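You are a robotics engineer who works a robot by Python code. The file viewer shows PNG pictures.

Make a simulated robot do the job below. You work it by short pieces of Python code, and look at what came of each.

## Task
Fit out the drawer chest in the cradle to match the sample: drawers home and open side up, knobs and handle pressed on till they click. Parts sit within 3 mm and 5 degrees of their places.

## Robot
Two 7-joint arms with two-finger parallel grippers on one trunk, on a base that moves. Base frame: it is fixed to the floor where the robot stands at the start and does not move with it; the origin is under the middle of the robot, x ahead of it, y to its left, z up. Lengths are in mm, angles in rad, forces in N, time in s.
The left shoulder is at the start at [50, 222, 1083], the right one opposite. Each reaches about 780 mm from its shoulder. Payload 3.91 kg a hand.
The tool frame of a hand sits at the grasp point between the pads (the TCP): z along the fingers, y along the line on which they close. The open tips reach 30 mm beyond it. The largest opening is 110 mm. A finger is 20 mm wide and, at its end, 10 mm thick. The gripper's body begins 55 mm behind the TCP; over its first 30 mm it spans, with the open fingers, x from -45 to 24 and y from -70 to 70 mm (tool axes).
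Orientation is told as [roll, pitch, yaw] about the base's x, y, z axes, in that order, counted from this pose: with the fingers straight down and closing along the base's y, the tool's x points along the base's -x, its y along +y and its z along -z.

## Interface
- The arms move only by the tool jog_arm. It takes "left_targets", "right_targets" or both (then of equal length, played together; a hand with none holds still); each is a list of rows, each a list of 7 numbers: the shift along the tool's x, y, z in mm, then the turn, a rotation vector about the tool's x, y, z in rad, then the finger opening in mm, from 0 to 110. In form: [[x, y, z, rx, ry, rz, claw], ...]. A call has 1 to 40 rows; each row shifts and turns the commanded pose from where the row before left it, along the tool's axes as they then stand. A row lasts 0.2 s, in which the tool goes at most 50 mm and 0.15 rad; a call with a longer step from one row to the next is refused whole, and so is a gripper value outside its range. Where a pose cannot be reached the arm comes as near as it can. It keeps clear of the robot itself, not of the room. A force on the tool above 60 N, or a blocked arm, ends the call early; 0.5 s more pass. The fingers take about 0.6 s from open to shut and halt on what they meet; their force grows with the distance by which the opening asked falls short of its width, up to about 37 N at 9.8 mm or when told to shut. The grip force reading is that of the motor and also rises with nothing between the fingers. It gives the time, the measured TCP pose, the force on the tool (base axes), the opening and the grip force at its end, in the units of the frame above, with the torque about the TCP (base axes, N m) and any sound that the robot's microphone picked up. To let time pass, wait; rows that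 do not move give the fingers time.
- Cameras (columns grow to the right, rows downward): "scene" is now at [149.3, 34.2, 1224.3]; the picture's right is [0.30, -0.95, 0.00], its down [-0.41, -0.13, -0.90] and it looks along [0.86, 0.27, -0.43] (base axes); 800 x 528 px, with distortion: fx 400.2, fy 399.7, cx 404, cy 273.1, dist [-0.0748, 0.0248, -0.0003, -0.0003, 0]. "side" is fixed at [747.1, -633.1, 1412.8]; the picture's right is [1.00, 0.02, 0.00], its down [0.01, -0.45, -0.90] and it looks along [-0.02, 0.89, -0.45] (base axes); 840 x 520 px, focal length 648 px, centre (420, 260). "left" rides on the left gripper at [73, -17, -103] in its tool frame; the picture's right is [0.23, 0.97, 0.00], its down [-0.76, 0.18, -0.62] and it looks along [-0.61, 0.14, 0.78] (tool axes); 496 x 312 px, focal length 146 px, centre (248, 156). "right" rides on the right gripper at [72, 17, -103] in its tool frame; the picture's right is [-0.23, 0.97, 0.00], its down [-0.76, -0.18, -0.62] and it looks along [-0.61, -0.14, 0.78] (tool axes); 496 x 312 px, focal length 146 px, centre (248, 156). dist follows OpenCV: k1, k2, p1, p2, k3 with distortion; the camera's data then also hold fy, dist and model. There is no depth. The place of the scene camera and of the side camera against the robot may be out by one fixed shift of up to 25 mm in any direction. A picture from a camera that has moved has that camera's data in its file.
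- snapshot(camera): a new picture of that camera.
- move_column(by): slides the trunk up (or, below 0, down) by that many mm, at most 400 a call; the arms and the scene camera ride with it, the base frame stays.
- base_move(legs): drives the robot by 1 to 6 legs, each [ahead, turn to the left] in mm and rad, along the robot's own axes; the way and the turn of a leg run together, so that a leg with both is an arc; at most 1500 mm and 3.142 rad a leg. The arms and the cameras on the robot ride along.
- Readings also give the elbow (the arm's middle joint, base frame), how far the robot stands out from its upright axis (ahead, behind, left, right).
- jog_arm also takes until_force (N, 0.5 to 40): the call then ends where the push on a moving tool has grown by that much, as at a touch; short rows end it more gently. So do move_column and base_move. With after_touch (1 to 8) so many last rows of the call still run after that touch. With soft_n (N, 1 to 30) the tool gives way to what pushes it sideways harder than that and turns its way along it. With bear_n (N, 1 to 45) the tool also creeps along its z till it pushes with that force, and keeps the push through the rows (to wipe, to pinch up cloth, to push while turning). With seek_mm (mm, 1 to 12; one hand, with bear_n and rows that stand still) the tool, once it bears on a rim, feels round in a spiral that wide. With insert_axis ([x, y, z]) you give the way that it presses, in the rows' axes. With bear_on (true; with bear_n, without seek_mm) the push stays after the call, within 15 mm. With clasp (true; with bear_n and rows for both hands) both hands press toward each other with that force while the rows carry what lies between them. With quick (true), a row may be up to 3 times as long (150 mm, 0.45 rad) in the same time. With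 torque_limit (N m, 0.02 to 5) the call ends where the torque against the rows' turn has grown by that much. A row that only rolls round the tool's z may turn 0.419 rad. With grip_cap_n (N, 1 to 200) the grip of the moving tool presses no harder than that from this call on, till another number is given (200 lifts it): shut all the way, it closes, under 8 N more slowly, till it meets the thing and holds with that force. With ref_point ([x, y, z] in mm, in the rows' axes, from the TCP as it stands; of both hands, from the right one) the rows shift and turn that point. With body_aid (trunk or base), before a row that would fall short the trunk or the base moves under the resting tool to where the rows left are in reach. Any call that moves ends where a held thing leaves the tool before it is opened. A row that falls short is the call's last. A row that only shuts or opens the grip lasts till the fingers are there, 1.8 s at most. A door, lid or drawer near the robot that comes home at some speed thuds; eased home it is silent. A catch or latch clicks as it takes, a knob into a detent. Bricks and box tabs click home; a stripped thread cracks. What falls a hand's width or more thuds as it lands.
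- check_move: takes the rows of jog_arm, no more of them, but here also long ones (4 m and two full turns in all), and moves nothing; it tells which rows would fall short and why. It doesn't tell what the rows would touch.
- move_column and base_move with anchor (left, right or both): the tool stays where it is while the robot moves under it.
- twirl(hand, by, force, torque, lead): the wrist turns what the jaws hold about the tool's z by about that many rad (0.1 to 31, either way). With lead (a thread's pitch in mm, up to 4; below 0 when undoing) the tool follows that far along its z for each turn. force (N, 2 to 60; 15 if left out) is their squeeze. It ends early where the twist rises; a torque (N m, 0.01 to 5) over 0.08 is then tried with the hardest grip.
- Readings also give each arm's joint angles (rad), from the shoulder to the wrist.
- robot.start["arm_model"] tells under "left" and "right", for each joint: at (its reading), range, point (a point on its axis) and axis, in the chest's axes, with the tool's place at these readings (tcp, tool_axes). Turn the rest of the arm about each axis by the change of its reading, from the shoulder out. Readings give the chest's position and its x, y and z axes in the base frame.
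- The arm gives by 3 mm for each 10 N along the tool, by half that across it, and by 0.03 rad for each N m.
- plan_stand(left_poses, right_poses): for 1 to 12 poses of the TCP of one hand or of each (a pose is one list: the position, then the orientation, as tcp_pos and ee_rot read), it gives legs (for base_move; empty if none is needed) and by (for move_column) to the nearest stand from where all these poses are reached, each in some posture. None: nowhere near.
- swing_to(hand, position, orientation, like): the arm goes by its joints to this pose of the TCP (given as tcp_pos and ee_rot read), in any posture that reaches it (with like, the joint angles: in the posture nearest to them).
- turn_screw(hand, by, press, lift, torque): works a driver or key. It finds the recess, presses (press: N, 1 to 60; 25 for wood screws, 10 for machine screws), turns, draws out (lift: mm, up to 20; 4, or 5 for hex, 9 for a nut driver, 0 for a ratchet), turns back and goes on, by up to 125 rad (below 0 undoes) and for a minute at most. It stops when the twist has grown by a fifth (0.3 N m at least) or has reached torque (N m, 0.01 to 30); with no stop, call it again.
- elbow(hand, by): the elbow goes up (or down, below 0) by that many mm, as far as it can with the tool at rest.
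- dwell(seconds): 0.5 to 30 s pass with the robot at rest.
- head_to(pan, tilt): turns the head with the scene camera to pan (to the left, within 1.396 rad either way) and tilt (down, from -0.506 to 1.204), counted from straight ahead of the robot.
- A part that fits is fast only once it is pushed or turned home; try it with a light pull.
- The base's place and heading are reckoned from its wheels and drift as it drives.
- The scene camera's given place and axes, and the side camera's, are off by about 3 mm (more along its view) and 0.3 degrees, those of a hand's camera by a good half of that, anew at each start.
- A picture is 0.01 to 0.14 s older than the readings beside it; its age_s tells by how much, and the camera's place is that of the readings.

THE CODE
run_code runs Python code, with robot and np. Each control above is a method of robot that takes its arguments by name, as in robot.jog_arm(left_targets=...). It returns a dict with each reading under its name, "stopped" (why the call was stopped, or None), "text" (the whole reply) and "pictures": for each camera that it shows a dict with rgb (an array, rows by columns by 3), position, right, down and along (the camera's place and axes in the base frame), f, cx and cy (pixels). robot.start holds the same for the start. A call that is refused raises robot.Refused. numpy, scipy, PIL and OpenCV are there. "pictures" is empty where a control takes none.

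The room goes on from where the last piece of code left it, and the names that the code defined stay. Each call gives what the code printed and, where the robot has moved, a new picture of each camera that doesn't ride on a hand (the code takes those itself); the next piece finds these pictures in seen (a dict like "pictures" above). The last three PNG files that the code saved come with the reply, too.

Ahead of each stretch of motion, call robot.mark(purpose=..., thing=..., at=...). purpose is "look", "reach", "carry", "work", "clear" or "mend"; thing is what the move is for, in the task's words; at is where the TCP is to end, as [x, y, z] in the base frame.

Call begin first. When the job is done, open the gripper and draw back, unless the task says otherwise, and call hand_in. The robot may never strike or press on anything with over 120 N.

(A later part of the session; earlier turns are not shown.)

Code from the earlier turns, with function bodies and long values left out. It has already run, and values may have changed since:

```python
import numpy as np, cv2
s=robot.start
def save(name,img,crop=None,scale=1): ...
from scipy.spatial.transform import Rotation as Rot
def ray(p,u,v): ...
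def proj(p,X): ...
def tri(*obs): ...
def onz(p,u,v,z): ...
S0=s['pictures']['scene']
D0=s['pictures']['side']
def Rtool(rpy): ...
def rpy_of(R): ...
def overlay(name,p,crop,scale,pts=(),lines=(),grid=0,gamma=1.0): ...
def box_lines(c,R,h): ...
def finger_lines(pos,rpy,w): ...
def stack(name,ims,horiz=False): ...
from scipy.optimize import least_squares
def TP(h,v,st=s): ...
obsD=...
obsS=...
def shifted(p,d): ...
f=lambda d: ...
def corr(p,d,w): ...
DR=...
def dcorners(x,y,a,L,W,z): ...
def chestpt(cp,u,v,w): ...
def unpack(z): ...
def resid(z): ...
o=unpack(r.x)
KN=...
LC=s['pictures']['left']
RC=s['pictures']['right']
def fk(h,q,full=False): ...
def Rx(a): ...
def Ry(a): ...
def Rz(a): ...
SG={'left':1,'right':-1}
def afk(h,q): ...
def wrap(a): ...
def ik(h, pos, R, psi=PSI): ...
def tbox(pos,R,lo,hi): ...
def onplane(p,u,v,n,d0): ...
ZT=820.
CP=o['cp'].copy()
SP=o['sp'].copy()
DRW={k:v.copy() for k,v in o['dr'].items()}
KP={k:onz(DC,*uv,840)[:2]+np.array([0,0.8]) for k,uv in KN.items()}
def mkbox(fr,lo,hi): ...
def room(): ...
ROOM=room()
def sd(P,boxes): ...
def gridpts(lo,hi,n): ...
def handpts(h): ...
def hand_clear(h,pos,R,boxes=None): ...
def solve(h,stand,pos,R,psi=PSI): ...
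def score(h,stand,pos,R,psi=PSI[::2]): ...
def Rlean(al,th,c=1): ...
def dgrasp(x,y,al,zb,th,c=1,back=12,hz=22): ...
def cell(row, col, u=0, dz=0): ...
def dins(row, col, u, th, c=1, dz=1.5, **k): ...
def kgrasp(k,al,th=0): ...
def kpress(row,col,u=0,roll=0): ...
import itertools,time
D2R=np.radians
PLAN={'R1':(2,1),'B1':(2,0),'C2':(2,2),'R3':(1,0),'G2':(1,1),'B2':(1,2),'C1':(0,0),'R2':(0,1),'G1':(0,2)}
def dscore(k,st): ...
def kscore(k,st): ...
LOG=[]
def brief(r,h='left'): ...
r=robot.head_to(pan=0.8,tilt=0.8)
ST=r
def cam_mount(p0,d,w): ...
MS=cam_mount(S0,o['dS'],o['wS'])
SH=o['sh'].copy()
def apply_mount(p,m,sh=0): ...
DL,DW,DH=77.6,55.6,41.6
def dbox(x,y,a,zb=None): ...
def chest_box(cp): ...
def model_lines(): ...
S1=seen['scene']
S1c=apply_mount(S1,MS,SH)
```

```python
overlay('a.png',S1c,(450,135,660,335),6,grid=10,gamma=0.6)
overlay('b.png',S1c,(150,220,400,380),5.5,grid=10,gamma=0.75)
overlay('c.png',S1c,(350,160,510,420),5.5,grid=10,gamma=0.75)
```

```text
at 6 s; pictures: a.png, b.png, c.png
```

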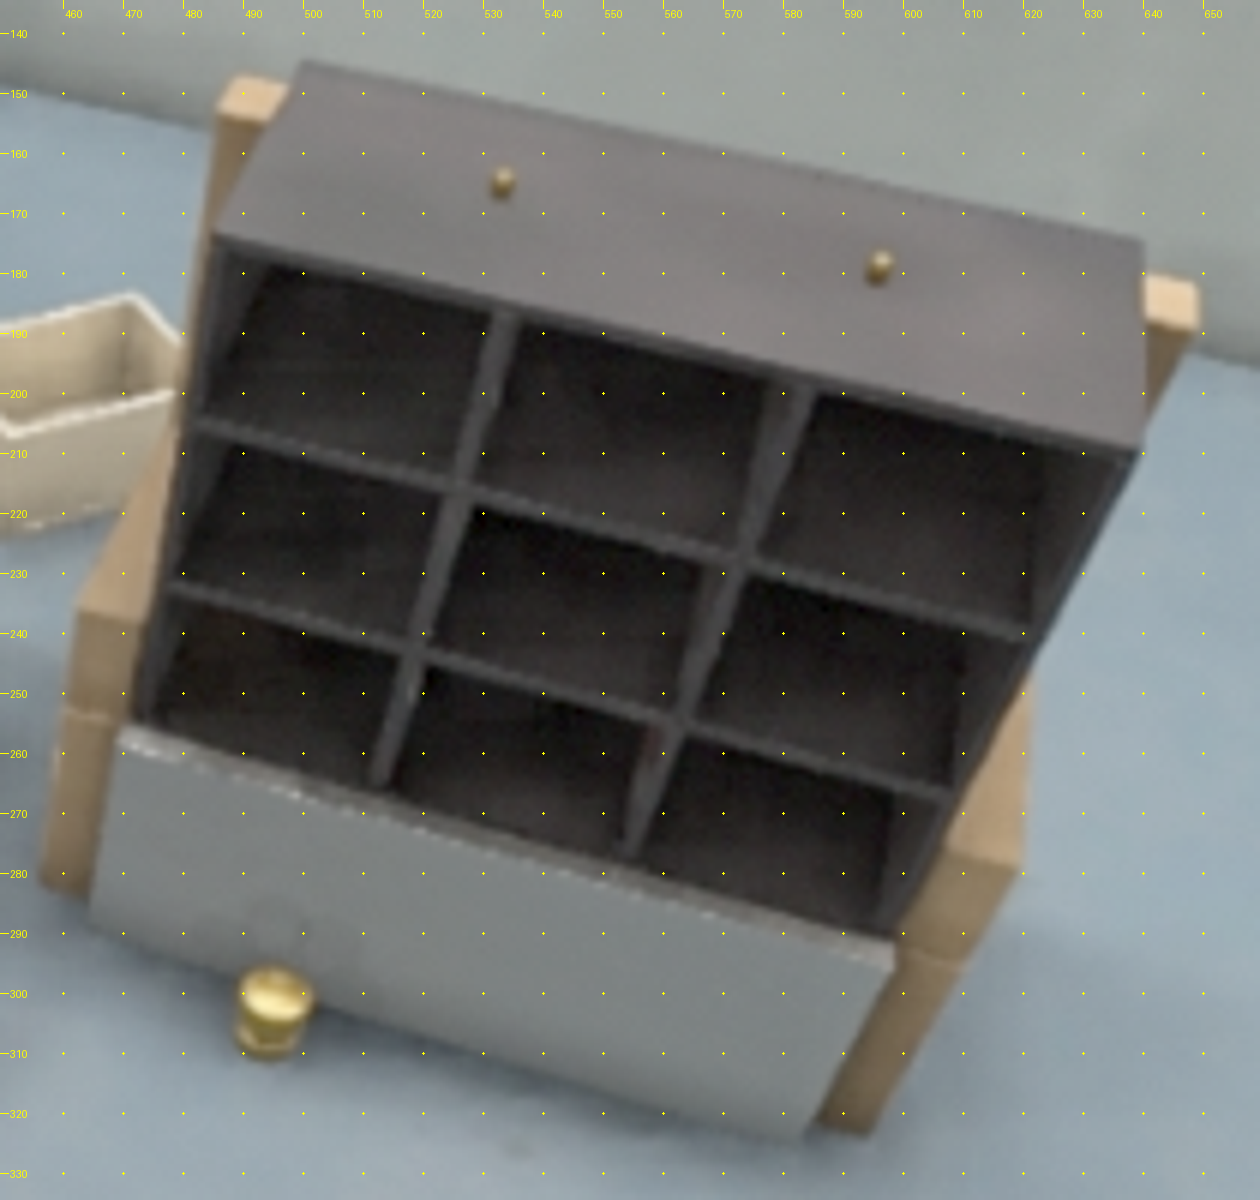

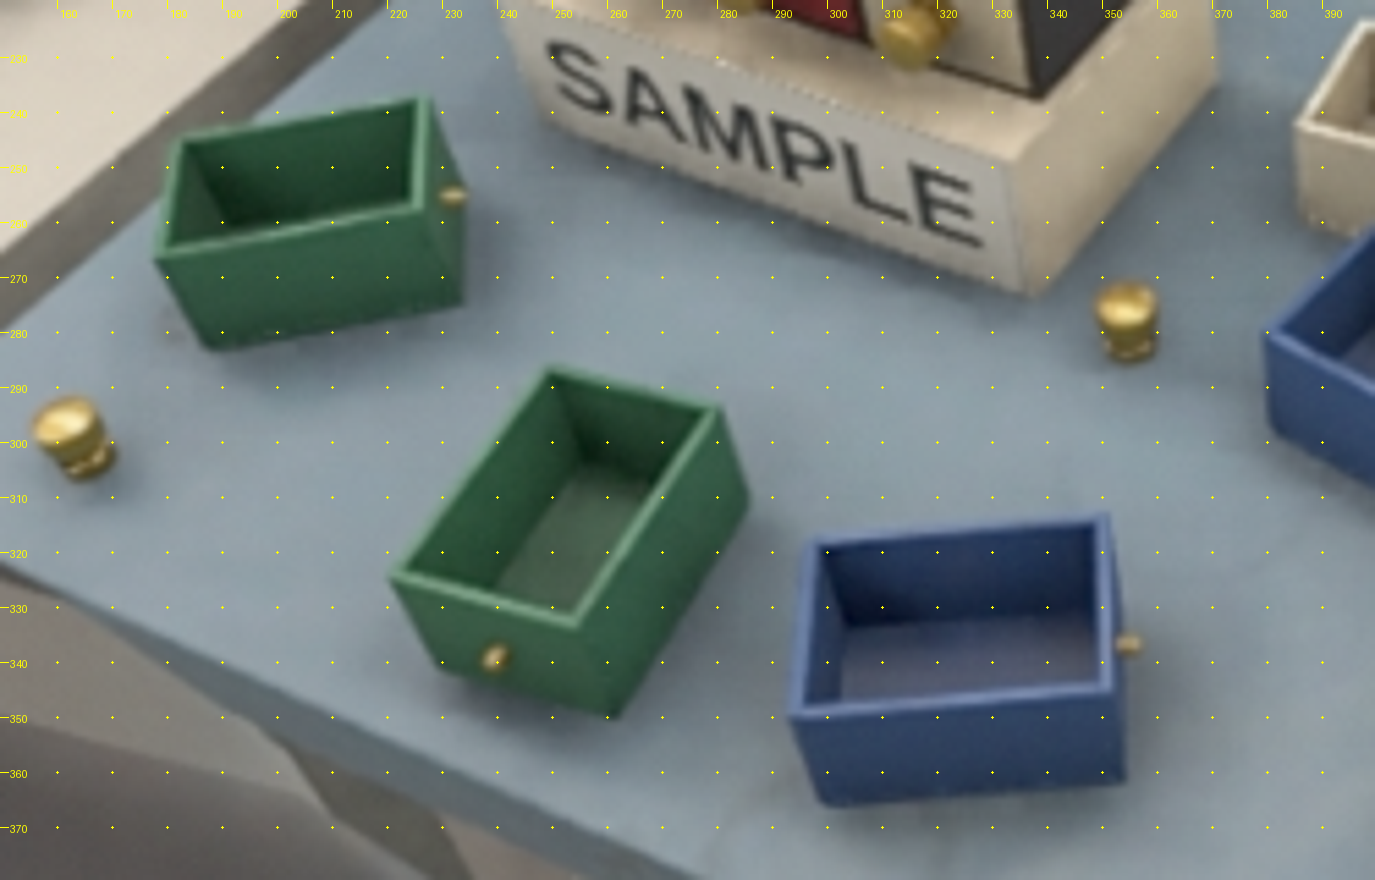

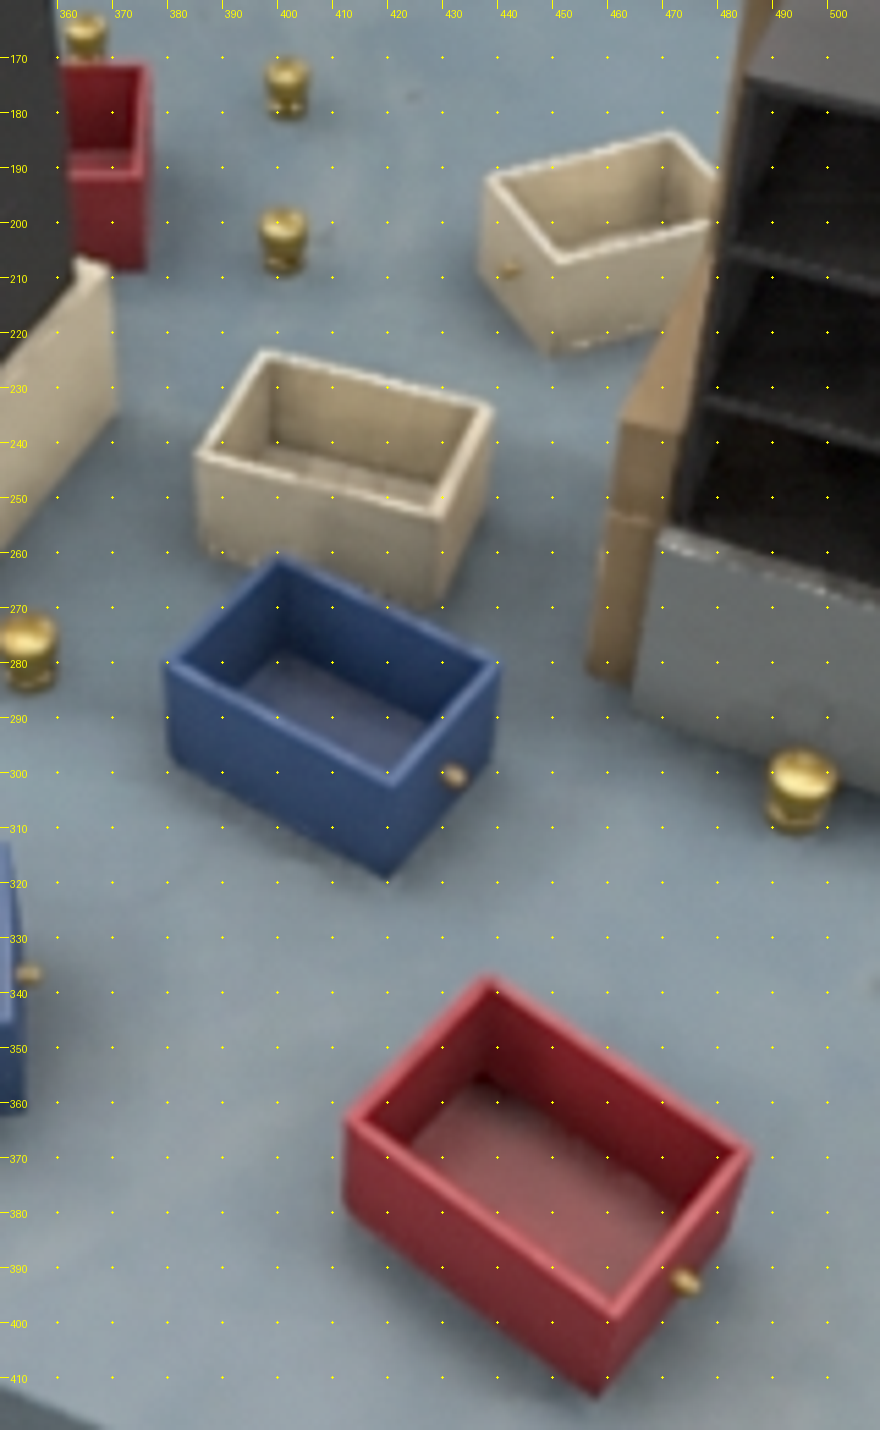

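```python
class BA:
    def __init__(s_): s_.v={};s_.pr={};s_.pics={};s_.obs=[];s_.extra=[]
    def add(s_,n,val,sig=None,mean=None):
        val=np.atleast_1d(np.array(val,float));s_.v[n]=val
        if sig is not None: s_.pr[n]=(val.copy() if mean is None else np.array(mean,float),np.broadcast_to(np.array(sig,float),val.shape))
    def cam(s_,pid,v=None):
        v=v or s_.v;p,kind,stand=s_.pics[pid]
        m=v['m_'+kind];q=apply_mount(p,(m[:3],m[3:]*1e-3),v['sh'] if kind in('scene','side') else 0)
        if kind!='side' and stand:
            R,t=s_.T(stand,v);q['position']=R@q['position']+t
            for k in('right','down','along'): q[k]=R@q[k]
        return q
    def T(s_,stand,v=None): # odometry -> world
        v=v or s_.v
        if not stand: return np.eye(3),np.zeros(3)
        a=v['odo%d'%stand];R=Rz(a[2]*1e-3);c=np.array([700,0,0.]);return R,c-R@c+np.array([a[0],a[1],0])
    def pt(s_,key,v=None):
        v=v or s_.v;k=key[0]
        if k=='fix':
            R,t=s_.T(key[2],v);return R@key[1]+t
        if k=='dr':
            x,y,a=v[key[1]];L,W,H=v['ddim'];return np.array([x,y,v['zt'][0]+H*key[4]])+Rz(np.radians(a))@np.array([key[2]*L/2,key[3]*W/2,0])
        if k in('cp','sp'):
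            c=v[k];l=key[1](v) if callable(key[1]) else key[1];return c[:3]+Rz(c[3]*1e-3)@np.array(l,float)
        if k=='kn': return np.r_[v[key[1]],v['zt'][0]+v['kh'][0]]
        if k=='free': return v[key[1]]
    def res(s_,v):
        cams={p:s_.cam(p,v) for p in s_.pics};r=[]
        for pid in s_.pics:
            O=[x for x in s_.obs if x[0]==pid]
            if O: r.append(((proj(cams[pid],[s_.pt(x[1],v) for x in O])-np.array([x[2] for x in O]))/np.array([x[3] for x in O])[:,None]).ravel())
        for f in s_.extra: r.append(np.atleast_1d(f(v)))
        for n,(m,sg) in s_.pr.items(): r.append((v[n]-m)/sg)
        return np.concatenate(r)
    def solve(s_,only=None):
        N=only or list(s_.v);ix=np.cumsum([0]+[len(s_.v[n]) for n in N])
        mk=lambda z:{**s_.v,**{n:z[ix[i]:ix[i+1]] for i,n in enumerate(N)}}
        r=least_squares(lambda z:s_.res(mk(z)),np.concatenate([s_.v[n] for n in N]),loss='soft_l1',f_scale=2,max_nfev=12);s_.v=mk(r.x)
        sg=np.sqrt(np.diag(np.linalg.pinv(r.jac.T@r.jac)));s_.sig={n:sg[ix[i]:ix[i+1]] for i,n in enumerate(N)}
        for pid in s_.pics:
            O=[x for x in s_.obs if x[0]==pid]
            if O:
                e=proj(s_.cam(pid),[s_.pt(x[1]) for x in O])-np.array([x[2] for x in O]);print(pid,len(O),'rms %.2f max %.2f'%(np.sqrt((e**2).mean()),np.abs(e).max()),end='; ')
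        print()
    def show(s_,*N):
        with np.printoptions(precision=2):
            for n in N or s_.v: print(n,s_.v[n],'+-',s_.sig.get(n))
    def drawer(s_,pid,k,top,bot,sig=0.5):
        for l,pts in((1,top),(0,bot)):
            keys=[('dr',k,a,b,l) for a in(1,-1) for b in(1,-1)];q=proj(s_.cam(pid),[s_.pt(x) for x in keys])
            for uv in pts: s_.obs.append((pid,keys[np.argmin(np.linalg.norm(q-uv,axis=1))],uv,sig))
ba=BA()
ba.add('sh',o['sh'],15,[0,0,0])
for k,sg in(('scene',[1.7,1.7,3,4,4,4]),('side',[1.7,1.7,3,4,4,4]),('left',[1,1,1.7,3.5,3.5,2.5]),('right',[1,1,1.7,3.5,3.5,2.5])): ba.add('m_'+k,np.zeros(6),sg)
ba.add('zt',820);ba.add('kh',20);ba.add('ddim',[77.6,55.6,41.6]);ba.add('cdim',[83.6,189,146.3]);ba.add('grid',[62,47.7,50]);ba.add('cp',np.r_[CP[:3],CP[3]*1e3]);ba.add('sp',np.r_[SP[:3],SP[3]*1e3]);ba.add('odo1',[0,0,0],[20,20,30])
for k,v in DRW.items(): ba.add(k,[v[0],v[1],np.degrees(v[2])])
for k,v in KP.items(): ba.add(k,v)
ba.pics={'S0':(S0,'scene',0),'D0':(D0,'side',0),'S1':(S1,'scene',1),'L0':(LC,'left',0),'R0':(RC,'right',0)}
for k,v in DR.items():
    for c,(t,b) in v.items(): ba.drawer(c+'0',k,t,b)
for X,uv in obsD: ba.obs.append(('D0',('fix',X,0),uv,0.8))
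for X,uv in obsS: ba.obs.append(('S0',('fix',X,0),uv,1.5))
def CC(w,a,b,c=0): return (w,lambda v:(a*v['cdim'][0],b*v['cdim'][1]/2,-c*v['cdim'][2]))
def CG(w,b,r_): return (w,lambda v:(0,b*v['grid'][0]/2,-v['grid'][2]-r_*v['grid'][1]))
def addobs(pid,lst,sig=0.5):
    for key,uv in lst: ba.obs.append((pid,key,uv,sig))
addobs('S0',[(CC('cp',0,1),(516.2,214.7)),(CC('cp',0,-1),(656.2,229.6)),(CC('cp',1,1),(521,200.5)),(CC('cp',1,-1),(645,213.3)),(CG('cp',1,0),(555.5,251.7)),(CG('cp',-1,0),(599.3,257)),(CG('cp',1,1),(550.8,280)),(CG('cp',-1,1),(593,286.2)),
 (CC('sp',0,1),(276,201)),(CC('sp',0,-1),(374.5,212.5)),(CC('sp',1,-1),(394.5,199.7)),(CC('sp',1,1),(303,190)),(CC('sp',0,-1,1),(376,294)),(CC('sp',0,1,1),(286.7,276.5)),(CG('sp',1,0),(309.3,232.5)),(CG('sp',-1,0),(341,237)),(CG('sp',1,1),(312,257.8)),(CG('sp',-1,1),(342.8,263))])
addobs('D0',[(CC('cp',0,1),(428,280.5)),(CC('cp',0,-1),(417.2,378.5)),(CC('cp',1,1),(499.2,283)),(CC('cp',1,-1),(507.3,381.8)),(CC('sp',0,-1),(413.2,217.8)),(CC('sp',1,-1),(470.5,219.7)),(CC('sp',1,1),(472.2,177.5)),(CC('sp',0,1),(424,175.7)),(CC('sp',0,-1,1),(413,302.7))])
addobs('D0',[(('kn',k),uv) for k,uv in KN.items()])
addobs('S0',[(('kn',k),uv) for k,uv in(('k1',(197.3,350)),('k2',(392.5,327.8)),('k3',(533.9,341.8)),('k7',(420,254.7)),('k8',(424.2,273.3)))])
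ba.add('pinL',[780,-17,1042]);ba.add('pinR',[776,-96,1042])
addobs('S0',[(('free','pinL'),(555.3,208.3)),(('free','pinR'),(611.3,214.2))]);addobs('D0',[(('free','pinL'),(461.5,302.7)),(('free','pinR'),(461,343.3))]);addobs('S1',[(('free','pinL'),(533.2,165)),(('free','pinR'),(596,179))])
addobs('S1',[(CC('cp',0,1),(485,173)),(CC('cp',0,-1),(640,209)),(CC('cp',1,1),(500,144.2)),(CC('cp',1,-1),(640.2,174.7)),(CG('cp',1,0),(526.3,216.5)),(CG('cp',-1,0),(573.3,228)),(CG('cp',1,1),(518.3,243)),(CG('cp',-1,1),(562.8,254.7)),
 (CC('sp',0,-1,1),(338.7,238)),(CC('sp',0,1),(226.3,134.5)),(CC('sp',0,-1),(327.5,158.5)),(CC('sp',1,-1),(357.5,134.5))])
addobs('S1',[(('kn',k),uv) for k,uv in(('k1',(161.8,296.3)),('k2',(354.5,274.8)),('k3',(495.3,299.7)),('k7',(401.8,172.8)),('k8',(401.2,200.3)),('k6',(365.3,164.5)))])
ba.drawer('S1','G1',[(177.3,266.5),(182,244.5),(227.3,237),(225.7,258)],[(187.3,283.5),(234,275)])
ba.drawer('S1','G2',[(220,324.7),(249,285.7),(280.5,293.5),(254.5,334)],[(229.5,341.7),(261.7,350),(286,311)])
ba.drawer('S1','B2',[(292.8,349.7),(296.7,317.5),(351.3,312.7),(351.7,345)],[(299,366.3),(354.3,361.7)])
ba.drawer('S1','B1',[(379.3,280.3),(400,260),(441,279.5),(421,302.7)],[(380.7,297.7),(420,319.3)])
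ba.drawer('S1','R1',[(412,362.5),(438.3,336.5),(486.7,368.5),(461.7,399.7)],[(411.7,379),(458,413.7)])
ba.drawer('S1','C1',[(384.8,242.3),(397,223.2),(439.7,233.7),(429.7,253.5)],[(386,260.3)])
ba.drawer('S1','C2',[(437.7,191.7),(472,183.2),(451.3,207.5)],[(449.7,224.3)])
ba.drawer('S1','R2',[(377,171),(375.7,191.5)],[(376.3,209)])
t0=time.time();ba.solve();print(time.time()-t0);ba.show()
```

```text
S0 76 rms 0.42 max 1.91; D0 73 rms 0.36 max 1.35; S1 63 rms 0.33 max 1.10; 
1.670179843902588
sh [  0.07  -4.1  -10.86] +- [1.19 1.53 1.47]
m_scene [0.3  0.7  1.87 0.47 2.59 0.5 ] +- [1.53 1.32 1.32 1.   1.59 1.05]
m_side [ 0.72 -1.08 -0.   -1.53 -0.27  0.54] +- [1.29 1.37 2.33 0.84 1.5  1.22]
m_left [-0. -0. -0. -0.  0.  0.] +- [1.  1.  1.7 3.5 3.5 2.5]
m_right [-0. -0. -0.  0. -0.  0.] +- [1.  1.  1.7 3.5 3.5 2.5]
zt [819.92] +- [0.89]
kh [19.03] +- [0.42]
ddim [77.73 55.38 41.37] +- [0.25 0.23 0.23]
cdim [ 83.46 189.08 146.24] +- [0.47 0.58 0.68]
grid [61.99 47.68 49.95] +- [0.48 0.53 0.44]
cp [ 738.63  -54.95 1036.75  -44.3 ] +- [1.23 0.76 0.53 2.71]
sp [ 725.01  349.72 1026.68  -73.38] +- [1.35 1.01 0.61 3.65]
odo1 [-0.63  5.55  9.91] +- [0.72 0.27 0.94]
R1 [ 562.     19.3  -110.04] +- [0.86 0.57 0.24]
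B1 [ 686.62  119.16 -104.72] +- [1.16 0.7  0.29]
B2 [553.24 198.56 -63.02] +- [0.88 0.67 0.27]
G2 [ 550.32  316.45 -175.34] +- [0.94 0.9  0.29]
G1 [625.04 469.35 -54.  ] +- [1.22 1.35 0.37]
C1 [781.68 149.56  90.3 ] +- [1.49 0.88 0.53]
C2 [937.22 102.8  133.92] +- [1.82 1.05 0.36]
R2 [ 910.85  305.34 -157.03] +- [1.86 1.32 0.6 ]
R3 [946.86 460.88 -94.02] +- [2.01 1.96 0.59]
k1 [531.82 485.35] +- [1.18 1.57]
k2 [685.15 216.02] +- [1.31 1.  ]
k3 [714.06 -13.26] +- [1.3  0.88]
k4 [1018.93  499.46] +- [2.44 3.02]
k5 [1024.09  423.92] +- [2.39 2.73]
k6 [1007.79  345.  ] +- [2.24 1.88]
k7 [1004.85  254.77] +- [2.18 1.52]
k8 [907.68 218.95] +- [1.89 1.3 ]
k9 [885.09  23.36] +- [1.77 1.39]
pinL [ 780.17  -16.63 1040.58] +- [1.39 0.84 0.65]
pinR [ 776.8   -96.63 1040.52] +- [1.37 0.91 0.63]
at 6 s; pictures: none, as the robot has not moved
```

```python
STAND=1;H='left'
def w2o(X):
    R,t=ba.T(STAND);return R.T@(np.array(X,float)-t)
def ocam(p,kind):
    # corrected camera in the current odometry frame
    m=ba.v['m_'+kind];q=apply_mount(p,(m[:3],m[3:]*1e-3),ba.v['sh'] if kind in('scene','side') else 0)
    if kind=='side':
        R,t=ba.T(STAND);q['position']=R.T@(q['position']-t)
        for k in('right','down','along'): q[k]=R.T@q[k]
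    return q
def refresh():
    global CP,SP,DRW,KP,ROOM,ZT
    v=ba.v;da=v['odo%d'%STAND][2]*1e-3;ZT=v['zt'][0]
    CP=np.r_[w2o(v['cp'][:3]),v['cp'][3]*1e-3-da];SP=np.r_[w2o(v['sp'][:3]),v['sp'][3]*1e-3-da]
    DRW={k:np.r_[w2o([*v[k][:2],0])[:2],np.radians(v[k][2])-da] for k in DRW};KP={k:w2o([*v[k],0])[:2] for k in KP};ROOM=room()
refresh()
def cell(row,col,u=0,dz=0): return chestpt(CP,u,62*(1-col),-47.7*(row+1)+dz-0.3)
def cur(h=None,st=None):
    h=h or H;st=st or ST;return np.array(st[h+'_tcp_pos']),Rtool(st[h+'_ee_rot'])
def stand_now():
    a=ST['chest axes'][0];return(ST['chest position'][0],ST['chest position'][1],np.arctan2(a[1],a[0]),ST['chest position'][2])
def slerp(Ra,Rb,t): return Ra@Rot.from_rotvec(t*Rot.from_matrix(Ra.T@Rb).as_rotvec()).as_matrix()
def mix(a,b,t): return(a[0]+(b[0]-a[0])*t,slerp(a[1],b[1],t),a[2]+(b[2]-a[2])*t)
def angle(Ra,Rb): return np.linalg.norm(Rot.from_matrix(Ra.T@Rb).as_rotvec())
def mkpath(way,start=None,v=42,w=0.135,slow_end=None):
    # way: list of (pos,R,claw[,blend mm]); corners are rounded, speed eased at both ends
    P=[start or (*cur(),CLAW[H])]+[(np.array(a[0],float),a[1],a[2]) for a in way];bl=[0]+[a[3] if len(a)>3 else 60 for a in way]
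    ln=[max(np.linalg.norm(b[0]-a[0]),angle(a[1],b[1])*v/w,1e-6) for a,b in zip(P,P[1:])]
    dense=[P[0]]
    for i in range(1,len(P)):
        if i<len(P)-1:
            a=mix(P[i],P[i-1],min(0.5,bl[i]/ln[i-1]));b=mix(P[i],P[i+1],min(0.5,bl[i]/ln[i]))
        else: a=P[i];b=None
        p0=dense[-1];dense+=[mix(p0,a,t) for t in np.linspace(0,1,13)[1:]]
        if b: dense+=[mix(mix(a,P[i],t),mix(P[i],b,t),t) for t in np.linspace(0,1,13)[1:]]
    c=np.r_[0,np.cumsum([max(np.linalg.norm(b[0]-a[0])/v,angle(a[1],b[1])/w,1e-9) for a,b in zip(dense,dense[1:])])]
    n=1
    while True:
        k=np.arange(n);sp=np.minimum(1,np.minimum((k+1)/2.6,(n-k)/(slow_end or 3.2)))
        if sp.sum()>=c[-1]:break
        n+=1
    out=[]
    for x in np.cumsum(sp)/sp.sum()*c[-1]:
        i=min(np.searchsorted(c,x),len(c)-1);i=max(i,1);out.append(mix(dense[i-1],dense[i],np.clip((x-c[i-1])/(c[i]-c[i-1]),0,1)))
    return out
def torows(poses,start=None):
    p,R=start or cur();rows=[]
    for q,Rq,c in poses:
        rows.append([round(float(x),4) for x in(*(R.T@(q-p)),*Rot.from_matrix(R.T@Rq).as_rotvec(),np.clip(c,0,110))]);p,R=q,Rq
    return rows
def simulate(poses,q0=None,h=None,st=None,verbose=True):
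    h=h or H;q=np.array(q0 if q0 is not None else ST[h+'_joint angles']);st=st or stand_now();out=[]
    for p,R,*_ in poses:
        Q,P,m,cl,E=solve(h,st,p,R,np.radians(np.arange(-180,180,2.)))
        if len(Q)==0: out.append((-1,-1,9,0,q));continue
        dq=np.abs(Q-q).max(1);i=np.argmin(((Q-q)**2).sum(1)+0.6*np.maximum(0,0.35-m)**2*3)
        out.append((m[i],cl[i],dq[i],hand_clear(h,p,R),Q[i]));q=Q[i]
    a=np.array([x[:4] for x in out])
    if verbose: print('sim: rows %d margin %.2f@%d arm clear %.0f@%d step %.2f@%d hand clear %.0f@%d'%(len(a),a[:,0].min(),a[:,0].argmin(),a[:,1].min(),a[:,1].argmin(),a[:,2].max(),a[:,2].argmax(),a[:,3].min(),a[:,3].argmin()),'q',np.round(q,2).tolist())
    return q,a
def check(poses):
    rows=torows(poses)
    if len(rows)>40:
        idx=np.unique(np.linspace(0,len(poses)-1,40).round().astype(int));rows=torows([poses[i] for i in idx])
    t=robot.check_move(**{H+'_targets':rows})['text'];print('check:',t);return t=='every row is in reach'
CLAW={'left':110,'right':110}
def run(poses,quiet=False,**kw):
    global ST
    for i in range(0,len(poses),40):
        ch=poses[i:i+40];r=robot.jog_arm(**{H+'_targets':torows(ch)},**kw);ST=r;CLAW[H]=ch[-1][2];LOG.append(r)
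        if r['stopped']:break
    if not quiet:
        brief(r,H);p,R=cur();print('   err',np.round(p-poses[-1][0],1),'%.3f'%angle(R,poses[-1][1]))
    return r
def snap(c):
    r=robot.snapshot(camera=c);return r['pictures'][c]
def mark(purpose,thing,at): robot.mark(purpose=purpose,thing=thing,at=[round(float(x),1) for x in at])
UP=np.array([0,0,1.])
G=dict(th=D2R(30),c=1,back=14,hz=18)
gp,gR=dgrasp(*DRW['R1'],ZT,**G)
pre=gp-45*gR[:,2]+15*UP
P1=mkpath([(pre+[0,0,90],gR,84),(pre,gR,80)]);q,_=simulate(P1);check(P1)
ip,iR=dins(2,1,-88,**G)
P2=mkpath([(gp,gR,80)],start=P1[-1])+mkpath([(gp+70*UP,gR,0),(ip-25*Rz(CP[3])[:,0]+8*UP,iR,0),(ip,iR,0),(dins(2,1,-26,**G)[0],iR,0)],start=(gp,gR,0));simulate(P2,q);check(P1+P2)
print(gp,ip,CP)
```

```text
sim: rows 17 margin 0.00@10 arm clear 33@13 step 3.27@14 hand clear 132@16 q [1.88, 0.15, -2.44, 1.9, -1.43, 1.23, 0.06]
check: left hand would fall short: row 12, 13, 14, 15, 16, 17 (row 12: joint 1, 2 at its end (1 is at the shoulder); short by 22.0 mm and 0.105 rad; another posture of the arm reaches the last pose; with body_aid the robot looks for a place from which the rows are in reach)
sim: rows 19 margin 0.19@0 arm clear 64@0 step 0.15@15 hand clear 18@18 q [1.74, 0.66, -2.21, 1.81, -2.16, 1.07, -1.33]
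check: left hand would fall short: row 12, 13, 14, 15, 16, 17, 20 (row 12: joint 1, 2 at its end (1 is at the shoulder); short by 22.0 mm and 0.105 rad; another posture of the arm reaches the last pose; with body_aid the robot looks for a place from which the rows are in reach)
[548.7 -22.3 863.9] [649.8 -56.1 938.8] [ 738.7  -60.9 1036.8   -0.1]
at 6 s; pictures: scene, side
```

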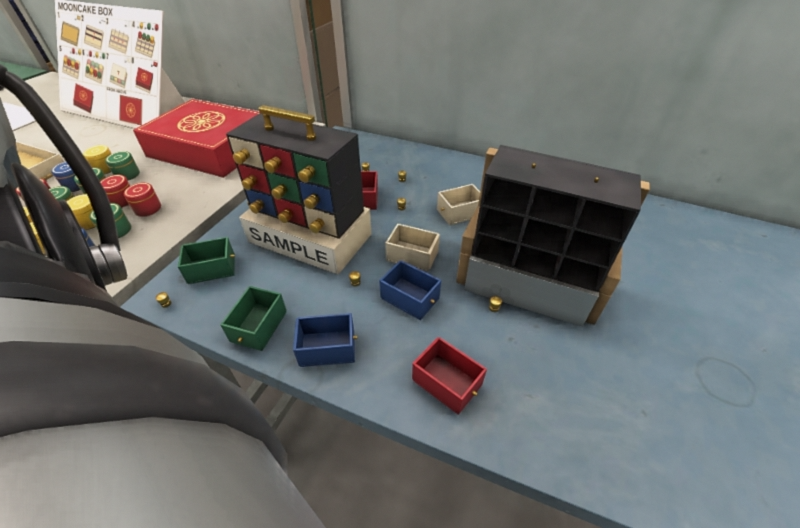

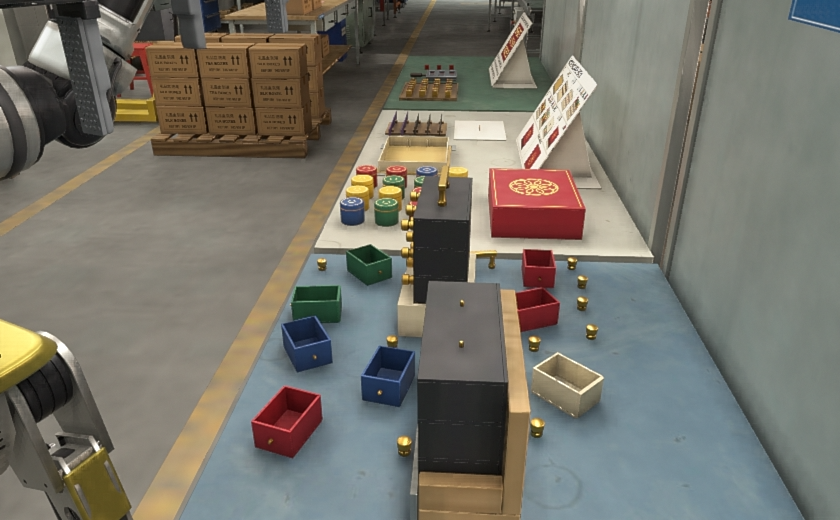

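```python
def listq(name,st,p,R,h='left',psis=(30,60,90,120)):
    Q,P,m,cl,E=solve(h,st,p,R,D2R(np.array(psis,float)))
    print(name)
    for i in np.argsort(P):
        if Q[i,1]<1.6 : print('    psi %d m %.2f cl %d'%(round(np.degrees(P[i])),m[i],cl[i]),np.round(Q[i],2).tolist(),E[i].round())
st=stand_now()
for k,th,c in(('R1',30,1),('B1',30,1),('B2',20,1),('G2',25,1),('G1',0,-1),('C1',0,-1)):
    listq(k,st,*dgrasp(*DRW[k],ZT,D2R(th),c),psis=(50,80,110));listq('  ins',st,*dins(*PLAN[k],-26,D2R(th),c),psis=(50,80,110))
```

```text
R1
    psi 50 m 0.01 cl 56 [1.79, 0.12, -2.55, 1.85, -1.51, 1.12, 0.09] [ 575.   39. 1271.]
    psi 80 m 0.42 cl 83 [1.49, 0.41, -2.14, 1.85, -1.82, 1.54, 0.05] [ 594.  116. 1188.]
    psi 110 m 0.08 cl 90 [1.05, 0.53, -1.61, 1.85, -2.16, 1.93, -0.12] [ 565.  165. 1089.]
  ins
    psi 50 m 0.08 cl 90 [1.94, 0.51, -2.49, 1.83, 1.07, -0.88, 1.95] [ 586.  155. 1304.]
    psi 50 m 0.08 cl 90 [1.94, 0.51, -2.49, 1.83, -2.07, 0.88, -1.19] [ 586.  155. 1304.]
    psi 80 m 0.65 cl 90 [1.53, 0.75, -1.91, 1.83, 0.89, -1.23, 1.68] [ 588.  215. 1207.]
    psi 80 m 0.61 cl 90 [1.53, 0.75, -1.91, 1.83, -2.25, 1.23, -1.46] [ 588.  215. 1207.]
    psi 110 m 0.48 cl 90 [0.98, 0.74, -1.19, 1.83, 0.63, -1.53, 1.37] [ 557.  229. 1099.]
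    psi 110 m 0.35 cl 90 [0.98, 0.74, -1.19, 1.83, -2.51, 1.53, -1.77] [ 557.  229. 1099.]
B1
    psi 50 m 0.12 cl 36 [1.69, 0.6, -2.44, 1.62, 1.43, -1.25, 2.82] [ 595.  176. 1238.]
    psi 50 m 0.12 cl 36 [1.69, 0.6, -2.44, 1.62, -1.71, 1.25, -0.33] [ 595.  176. 1238.]
    psi 80 m 0.30 cl 36 [1.28, 0.8, -1.8, 1.62, 1.09, -1.62, 2.7] [ 576.  232. 1154.]
    psi 80 m 0.39 cl 36 [1.28, 0.8, -1.8, 1.62, -2.05, 1.62, -0.44] [ 576.  232. 1154.]
    psi 110 m 0.09 cl 36 [0.76, 0.74, -1.07, 1.62, 0.68, -1.92, 2.45] [ 531.  242. 1063.]
    psi 110 m 0.09 cl 36 [0.76, 0.74, -1.07, 1.62, -2.46, 1.92, -0.69] [ 531.  242. 1063.]
  ins
    psi 50 m 0.02 cl 90 [1.98, 0.72, -2.54, 1.94, 0.96, -0.88, 1.89] [ 577.  219. 1300.]
    psi 50 m 0.02 cl 90 [1.98, 0.72, -2.54, 1.94, -2.18, 0.88, -1.25] [ 577.  219. 1300.]
    psi 80 m 0.58 cl 90 [1.46, 0.97, -1.83, 1.94, 0.83, -1.22, 1.57] [ 565.  277. 1197.]
    psi 80 m 0.55 cl 90 [1.46, 0.97, -1.83, 1.94, -2.31, 1.22, -1.57] [ 565.  277. 1197.]
    psi 110 m 0.50 cl 90 [0.75, 0.89, -0.94, 1.94, 0.61, -1.51, 1.24] [ 526.  280. 1085.]
    psi 110 m 0.33 cl 90 [0.75, 0.89, -0.94, 1.94, -2.54, 1.51, -1.9] [ 526.  280. 1085.]
B2
    psi 50 m 0.04 cl 106 [1.81, 1.08, -2.53, 2.0, 1.44, -1.19, -2.91] [ 546.  310. 1242.]
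    psi 50 m 0.04 cl 106 [1.81, 1.08, -2.53, 2.0, -1.7, 1.19, 0.23] [ 546.  310. 1242.]
    psi 80 m 0.39 cl 104 [0.75, 1.23, -1.25, 2.0, -1.96, 1.62, 0.12] [ 494.  354. 1141.]
    psi 110 m 0.01 cl 106 [0.1, 0.92, -0.36, 2.0, -2.3, 2.0, -0.12] [ 432.  337. 1038.]
  ins
    psi 50 m 0.16 cl 76 [2.01, 0.36, -2.4, 1.6, 1.63, -0.9, 1.56] [ 576.  113. 1330.]
    psi 50 m 0.16 cl 76 [2.01, 0.36, -2.4, 1.6, -1.51, 0.9, -1.59] [ 576.  113. 1330.]
    psi 80 m 0.69 cl 96 [1.67, 0.56, -1.87, 1.6, 1.29, -1.28, 1.51] [ 597.  158. 1242.]
    psi 80 m 0.69 cl 96 [1.67, 0.56, -1.87, 1.6, -1.85, 1.28, -1.63] [ 597.  158. 1242.]
    psi 110 m 0.39 cl 95 [1.23, 0.56, -1.27, 1.6, 0.94, -1.62, 1.34] [ 586.  163. 1141.]
    psi 110 m 0.39 cl 95 [1.23, 0.56, -1.27, 1.6, -2.2, 1.62, -1.8] [ 586.  163. 1141.]
G2
    psi 80 m 0.08 cl 89 [-1.07, 0.43, 0.74, 2.29, -2.46, 1.06, -2.75] [ 155.  364. 1084.]
    psi 80 m 0.08 cl 89 [-1.07, 0.43, 0.74, 2.29, 0.68, -1.06, 0.39] [ 155.  364. 1084.]
    psi 110 m 0.22 cl 50 [-0.72, 0.11, 0.88, 2.29, 0.62, -1.36, -0.02] [152. 265. 994.]
  ins
    psi 50 m 0.09 cl 94 [2.08, 0.54, -2.47, 1.82, 1.37, -0.89, 1.7] [ 574.  170. 1336.]
    psi 50 m 0.09 cl 94 [2.08, 0.54, -2.47, 1.82, -1.78, 0.89, -1.44] [ 574.  170. 1336.]
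    psi 80 m 0.69 cl 114 [1.66, 0.77, -1.88, 1.82, 1.12, -1.28, 1.55] [ 587.  221. 1236.]
    psi 80 m 0.69 cl 114 [1.66, 0.77, -1.88, 1.82, -2.02, 1.28, -1.59] [ 587.  221. 1236.]
    psi 110 m 0.38 cl 111 [1.1, 0.75, -1.15, 1.82, 0.83, -1.63, 1.32] [ 569.  224. 1124.]
    psi 110 m 0.38 cl 111 [1.1, 0.75, -1.15, 1.82, -2.31, 1.63, -1.83] [ 569.  224. 1124.]
G1
    psi 80 m 0.48 cl 24 [-0.67, 1.13, 0.6, 1.33, 1.26, -1.38, -0.98] [ 365.  416. 1122.]
    psi 80 m 0.48 cl 24 [-0.67, 1.13, 0.6, 1.33, -1.88, 1.38, 2.16] [ 365.  416. 1122.]
    psi 110 m 0.34 cl 24 [-0.31, 0.88, 0.71, 1.33, -2.28, 1.67, 2.01] [ 366.  375. 1047.]
    psi 110 m 0.34 cl 24 [-0.31, 0.88, 0.71, 1.33, 0.86, -1.67, -1.14] [ 366.  375. 1047.]
  ins
    psi 50 m 0.22 cl 74 [2.01, 0.34, -2.35, 1.25, 2.21, -1.18, -2.14] [ 575.  106. 1331.]
    psi 50 m 0.22 cl 74 [2.01, 0.34, -2.35, 1.25, -0.93, 1.18, 1.0] [ 575.  106. 1331.]
    psi 80 m 0.54 cl 89 [1.72, 0.48, -1.8, 1.25, 1.75, -1.46, -2.01] [ 595.  136. 1260.]
    psi 80 m 0.54 cl 89 [1.72, 0.48, -1.8, 1.25, -1.39, 1.46, 1.13] [ 595.  136. 1260.]
    psi 110 m 0.24 cl 88 [1.39, 0.47, -1.22, 1.25, 1.33, -1.77, -2.02] [ 594.  132. 1180.]
    psi 110 m 0.24 cl 88 [1.39, 0.47, -1.22, 1.25, -1.82, 1.77, 1.12] [ 594.  132. 1180.]
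C1
    psi 50 m 0.39 cl 29 [1.57, 0.99, -2.18, 1.16, 1.84, -1.01, 2.11] [ 563.  282. 1210.]
    psi 50 m 0.39 cl 29 [1.57, 0.99, -2.18, 1.16, -1.3, 1.01, -1.03] [ 563.  282. 1210.]
    psi 80 m 0.71 cl 19 [1.04, 1.03, -1.29, 1.16, 1.4, -1.3, 2.13] [ 539.  301. 1142.]
    psi 80 m 0.71 cl 19 [1.04, 1.03, -1.29, 1.16, -1.75, 1.3, -1.01] [ 539.  301. 1142.]
    psi 110 m 0.44 cl 7 [0.66, 0.86, -0.54, 1.16, 0.97, -1.57, 2.02] [ 518.  281. 1073.]
    psi 110 m 0.44 cl 7 [0.66, 0.86, -0.54, 1.16, -2.17, 1.57, -1.12] [ 518.  281. 1073.]
  ins
    psi 50 m 0.10 cl 106 [2.16, 0.67, -2.47, 1.52, 2.09, -1.14, -2.22] [ 564.  212. 1342.]
    psi 50 m 0.10 cl 106 [2.16, 0.67, -2.47, 1.52, -1.05, 1.14, 0.92] [ 564.  212. 1342.]
    psi 80 m 0.52 cl 122 [1.74, 0.86, -1.78, 1.52, -1.46, 1.49, 1.03] [ 577.  247. 1253.]
    psi 80 m 0.52 cl 122 [1.74, 0.86, -1.78, 1.52, 1.68, -1.49, -2.11] [ 577.  247. 1253.]
    psi 110 m 0.15 cl 117 [1.22, 0.8, -1.01, 1.52, 1.3, -1.85, -2.14] [ 575.  235. 1157.]
    psi 110 m 0.15 cl 117 [1.22, 0.8, -1.01, 1.52, -1.84, 1.85, 1.01] [ 575.  235. 1157.]
at 6 s; pictures: none, as the robot has not moved
```

```python
stB=(280,300,D2R(-68),1222)
for k,th,c in(('C2',25,1),('C2',20,-1),('R2',0,-1),('R3',5,1),('R3',5,-1),('G1',0,-1),('C1',0,-1)):
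    listq(k+str(c),stB,*dgrasp(*DRW[k],ZT,D2R(th),c),psis=(60,90));listq('  ins',stB,*dins(*PLAN[k],-26,D2R(th),c),psis=(60,90))
for rc in((0,0),(2,0),(2,2),(0,2)): listq('press%d%d'%rc,stB,*kpress(*rc),psis=(30,60,90,120))
for k in('k4','k7','k8'): listq(k,stB,*kgrasp(k,0),psis=(60,90))
```

```text
C21
    psi 60 m 0.85 cl 7 [0.14, 1.45, -0.64, 1.66, 1.06, -0.74, 0.76] [ 786.  426. 1178.]
    psi 60 m 0.62 cl 7 [0.14, 1.45, -0.64, 1.66, -2.09, 0.74, -2.38] [ 786.  426. 1178.]
    psi 90 m 0.85 cl -43 [-0.22, 1.08, 0.07, 1.66, 0.88, -1.06, 0.48] [ 745.  445. 1083.]
    psi 90 m 0.34 cl -43 [-0.22, 1.08, 0.07, 1.66, -2.26, 1.06, -2.66] [ 745.  445. 1083.]
  ins
    psi 60 m 0.34 cl 81 [1.73, 0.43, -2.22, 1.35, 1.45, -1.24, 2.1] [ 710.  123. 1255.]
    psi 60 m 0.34 cl 81 [1.73, 0.43, -2.22, 1.35, -1.7, 1.24, -1.04] [ 710.  123. 1255.]
    psi 90 m 0.46 cl 73 [1.39, 0.55, -1.65, 1.35, 1.06, -1.55, 2.0] [ 730.  147. 1174.]
    psi 90 m 0.46 cl 73 [1.39, 0.55, -1.65, 1.35, -2.09, 1.55, -1.14] [ 730.  147. 1174.]
C2-1
    psi 60 m 0.53 cl 20 [0.57, 1.45, -1.05, 1.6, 1.2, -0.8, -2.48] [ 791.  413. 1183.]
    psi 60 m 0.91 cl 20 [0.57, 1.45, -1.05, 1.6, -1.94, 0.8, 0.67] [ 791.  413. 1183.]
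    psi 90 m 0.31 cl -34 [-0.11, 1.12, -0.02, 1.6, 0.96, -1.14, -2.69] [ 755.  431. 1090.]
    psi 90 m 0.68 cl -34 [-0.11, 1.12, -0.02, 1.6, -2.18, 1.14, 0.45] [ 755.  431. 1090.]
  ins
    psi 60 m 0.35 cl 72 [1.74, 0.46, -2.21, 1.32, 1.53, -1.2, -1.12] [ 716.  129. 1256.]
    psi 60 m 0.35 cl 72 [1.74, 0.46, -2.21, 1.32, -1.61, 1.2, 2.02] [ 716.  129. 1256.]
    psi 90 m 0.49 cl 70 [1.4, 0.57, -1.62, 1.32, 1.13, -1.52, -1.2] [ 734.  152. 1176.]
    psi 90 m 0.49 cl 70 [1.4, 0.57, -1.62, 1.32, -2.01, 1.52, 1.94] [ 734.  152. 1176.]
R2-1
    psi 90 m 0.48 cl -24 [-0.65, 0.96, 0.64, 1.69, -2.05, 1.52, 1.33] [ 706.  509. 1085.]
    psi 90 m 0.48 cl -24 [-0.65, 0.96, 0.64, 1.69, 1.09, -1.52, -1.81] [ 706.  509. 1085.]
  ins
    psi 60 m 0.30 cl 113 [2.04, 0.75, -2.26, 1.51, 1.95, -1.26, -1.43] [ 761.  214. 1314.]
    psi 60 m 0.30 cl 113 [2.04, 0.75, -2.26, 1.51, -1.19, 1.26, 1.71] [ 761.  214. 1314.]
    psi 90 m 0.39 cl 115 [1.56, 0.86, -1.52, 1.51, -1.58, 1.61, 1.78] [ 780.  223. 1221.]
    psi 90 m 0.39 cl 115 [1.56, 0.86, -1.52, 1.51, 1.56, -1.61, -1.36] [ 780.  223. 1221.]
R31
    psi 90 m 0.38 cl 5 [-0.77, 0.91, 0.9, 1.38, -2.1, 1.53, -1.14] [ 689.  531. 1091.]
    psi 90 m 0.38 cl 5 [-0.77, 0.91, 0.9, 1.38, 1.04, -1.53, 2.0] [ 689.  531. 1091.]
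  ins
    psi 60 m 0.21 cl 98 [2.06, 0.91, -2.36, 1.81, 1.7, -1.16, 1.9] [ 781.  257. 1301.]
    psi 60 m 0.21 cl 98 [2.06, 0.91, -2.36, 1.81, -1.44, 1.16, -1.24] [ 781.  257. 1301.]
    psi 90 m 0.43 cl 78 [1.37, 1.05, -1.44, 1.81, -1.76, 1.58, -1.25] [ 796.  278. 1191.]
    psi 90 m 0.43 cl 78 [1.37, 1.05, -1.44, 1.81, 1.38, -1.58, 1.89] [ 796.  278. 1191.]
R3-1
    psi 90 m 0.38 cl 5 [-0.77, 0.91, 0.9, 1.38, -2.1, 1.53, 2.0] [ 689.  531. 1091.]
    psi 90 m 0.38 cl 5 [-0.77, 0.91, 0.9, 1.38, 1.04, -1.53, -1.14] [ 689.  531. 1091.]
  ins
    psi 60 m 0.21 cl 98 [2.06, 0.91, -2.36, 1.81, 1.7, -1.16, -1.24] [ 781.  257. 1301.]
    psi 60 m 0.21 cl 98 [2.06, 0.91, -2.36, 1.81, -1.44, 1.16, 1.9] [ 781.  257. 1301.]
    psi 90 m 0.43 cl 78 [1.37, 1.05, -1.44, 1.81, -1.76, 1.58, 1.89] [ 796.  278. 1191.]
    psi 90 m 0.43 cl 78 [1.37, 1.05, -1.44, 1.81, 1.38, -1.58, -1.25] [ 796.  278. 1191.]
G1-1
    psi 90 m 0.07 cl 9 [-1.05, -0.16, 1.01, 2.44, 0.77, -1.61, -0.49] [ 382.  559. 1066.]
    psi 90 m 0.07 cl 9 [-1.05, -0.16, 1.01, 2.44, -2.37, 1.61, 2.65] [ 382.  559. 1066.]
  ins
    psi 60 m 0.39 cl 96 [1.91, 0.56, -2.18, 1.19, 2.01, -1.31, -1.52] [ 731.  159. 1299.]
    psi 60 m 0.39 cl 96 [1.91, 0.56, -2.18, 1.19, -1.13, 1.31, 1.62] [ 731.  159. 1299.]
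    psi 90 m 0.41 cl 104 [1.58, 0.64, -1.55, 1.19, 1.57, -1.6, -1.46] [ 749.  165. 1225.]
    psi 90 m 0.41 cl 104 [1.58, 0.64, -1.55, 1.19, -1.57, 1.6, 1.68] [ 749.  165. 1225.]
C1-1
    psi 60 m 0.57 cl 8 [0.61, 1.52, -1.15, 1.95, -1.83, 1.09, 0.09] [ 789.  424. 1199.]
    psi 90 m 0.51 cl -40 [-0.3, 1.12, 0.06, 1.95, -2.07, 1.5, -0.08] [ 746.  455. 1092.]
  ins
    psi 60 m 0.18 cl 128 [2.2, 0.92, -2.39, 1.77, 1.89, -1.23, -1.37] [ 778.  271. 1323.]
    psi 60 m 0.18 cl 128 [2.2, 0.92, -2.39, 1.77, -1.25, 1.23, 1.77] [ 778.  271. 1323.]
    psi 90 m 0.37 cl 100 [1.51, 1.07, -1.46, 1.77, -1.59, 1.63, 1.83] [ 798.  281. 1214.]
    psi 90 m 0.37 cl 100 [1.51, 1.07, -1.46, 1.77, 1.55, -1.63, -1.31] [ 798.  281. 1214.]
press00
press20
press22
    psi 60 m 0.12 cl 38 [1.28, -0.01, -2.42, 0.92, 0.69, -1.88, -0.68] [ 594.   70. 1123.]
    psi 60 m 0.12 cl 38 [1.28, -0.01, -2.42, 0.92, -2.46, 1.88, 2.46] [ 594.   70. 1123.]
    psi 90 m 0.03 cl 42 [1.1, 0.12, -1.93, 0.92, 0.13, -1.98, -0.91] [ 618.  100. 1080.]
    psi 120 m 0.06 cl 42 [0.87, 0.14, -1.43, 0.92, -0.43, -1.94, -1.16] [ 612.  133. 1033.]
    psi 120 m 0.06 cl 42 [0.87, 0.14, -1.43, 0.92, 2.71, 1.94, 1.99] [ 612.  133. 1033.]
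press02
k4
    psi 60 m 0.37 cl 53 [-0.71, 1.26, 0.43, 0.62, -1.46, 1.2, 0.04] [ 754.  482. 1146.]
    psi 90 m 0.37 cl 30 [-0.48, 1.13, 0.72, 0.62, -1.96, 1.36, 0.02] [ 744.  477. 1112.]
k7
    psi 60 m 0.54 cl 36 [0.51, 1.35, -0.89, 0.93, 1.63, -1.16, -2.46] [ 790.  398. 1158.]
    psi 60 m 0.68 cl 36 [0.51, 1.35, -0.89, 0.93, -1.51, 1.16, 0.68] [ 790.  398. 1158.]
    psi 90 m 0.50 cl -12 [0.17, 1.14, -0.09, 0.93, 1.18, -1.4, -2.5] [ 771.  400. 1102.]
    psi 90 m 0.61 cl -12 [0.17, 1.14, -0.09, 0.93, -1.97, 1.4, 0.64] [ 771.  400. 1102.]
k8
    psi 60 m 0.89 cl 29 [-0.14, 1.44, -0.31, 1.48, 1.47, -1.11, -2.01] [ 782.  436. 1174.]
    psi 60 m 0.89 cl 29 [-0.14, 1.44, -0.31, 1.48, -1.67, 1.11, 1.13] [ 782.  436. 1174.]
    psi 90 m 0.55 cl -33 [-0.22, 1.09, 0.17, 1.48, 1.11, -1.46, -2.12] [ 747.  446. 1087.]
    psi 90 m 0.55 cl -33 [-0.22, 1.09, 0.17, 1.48, -2.03, 1.46, 1.03] [ 747.  446. 1087.]
at 6 s; pictures: none, as the robot has not moved
```

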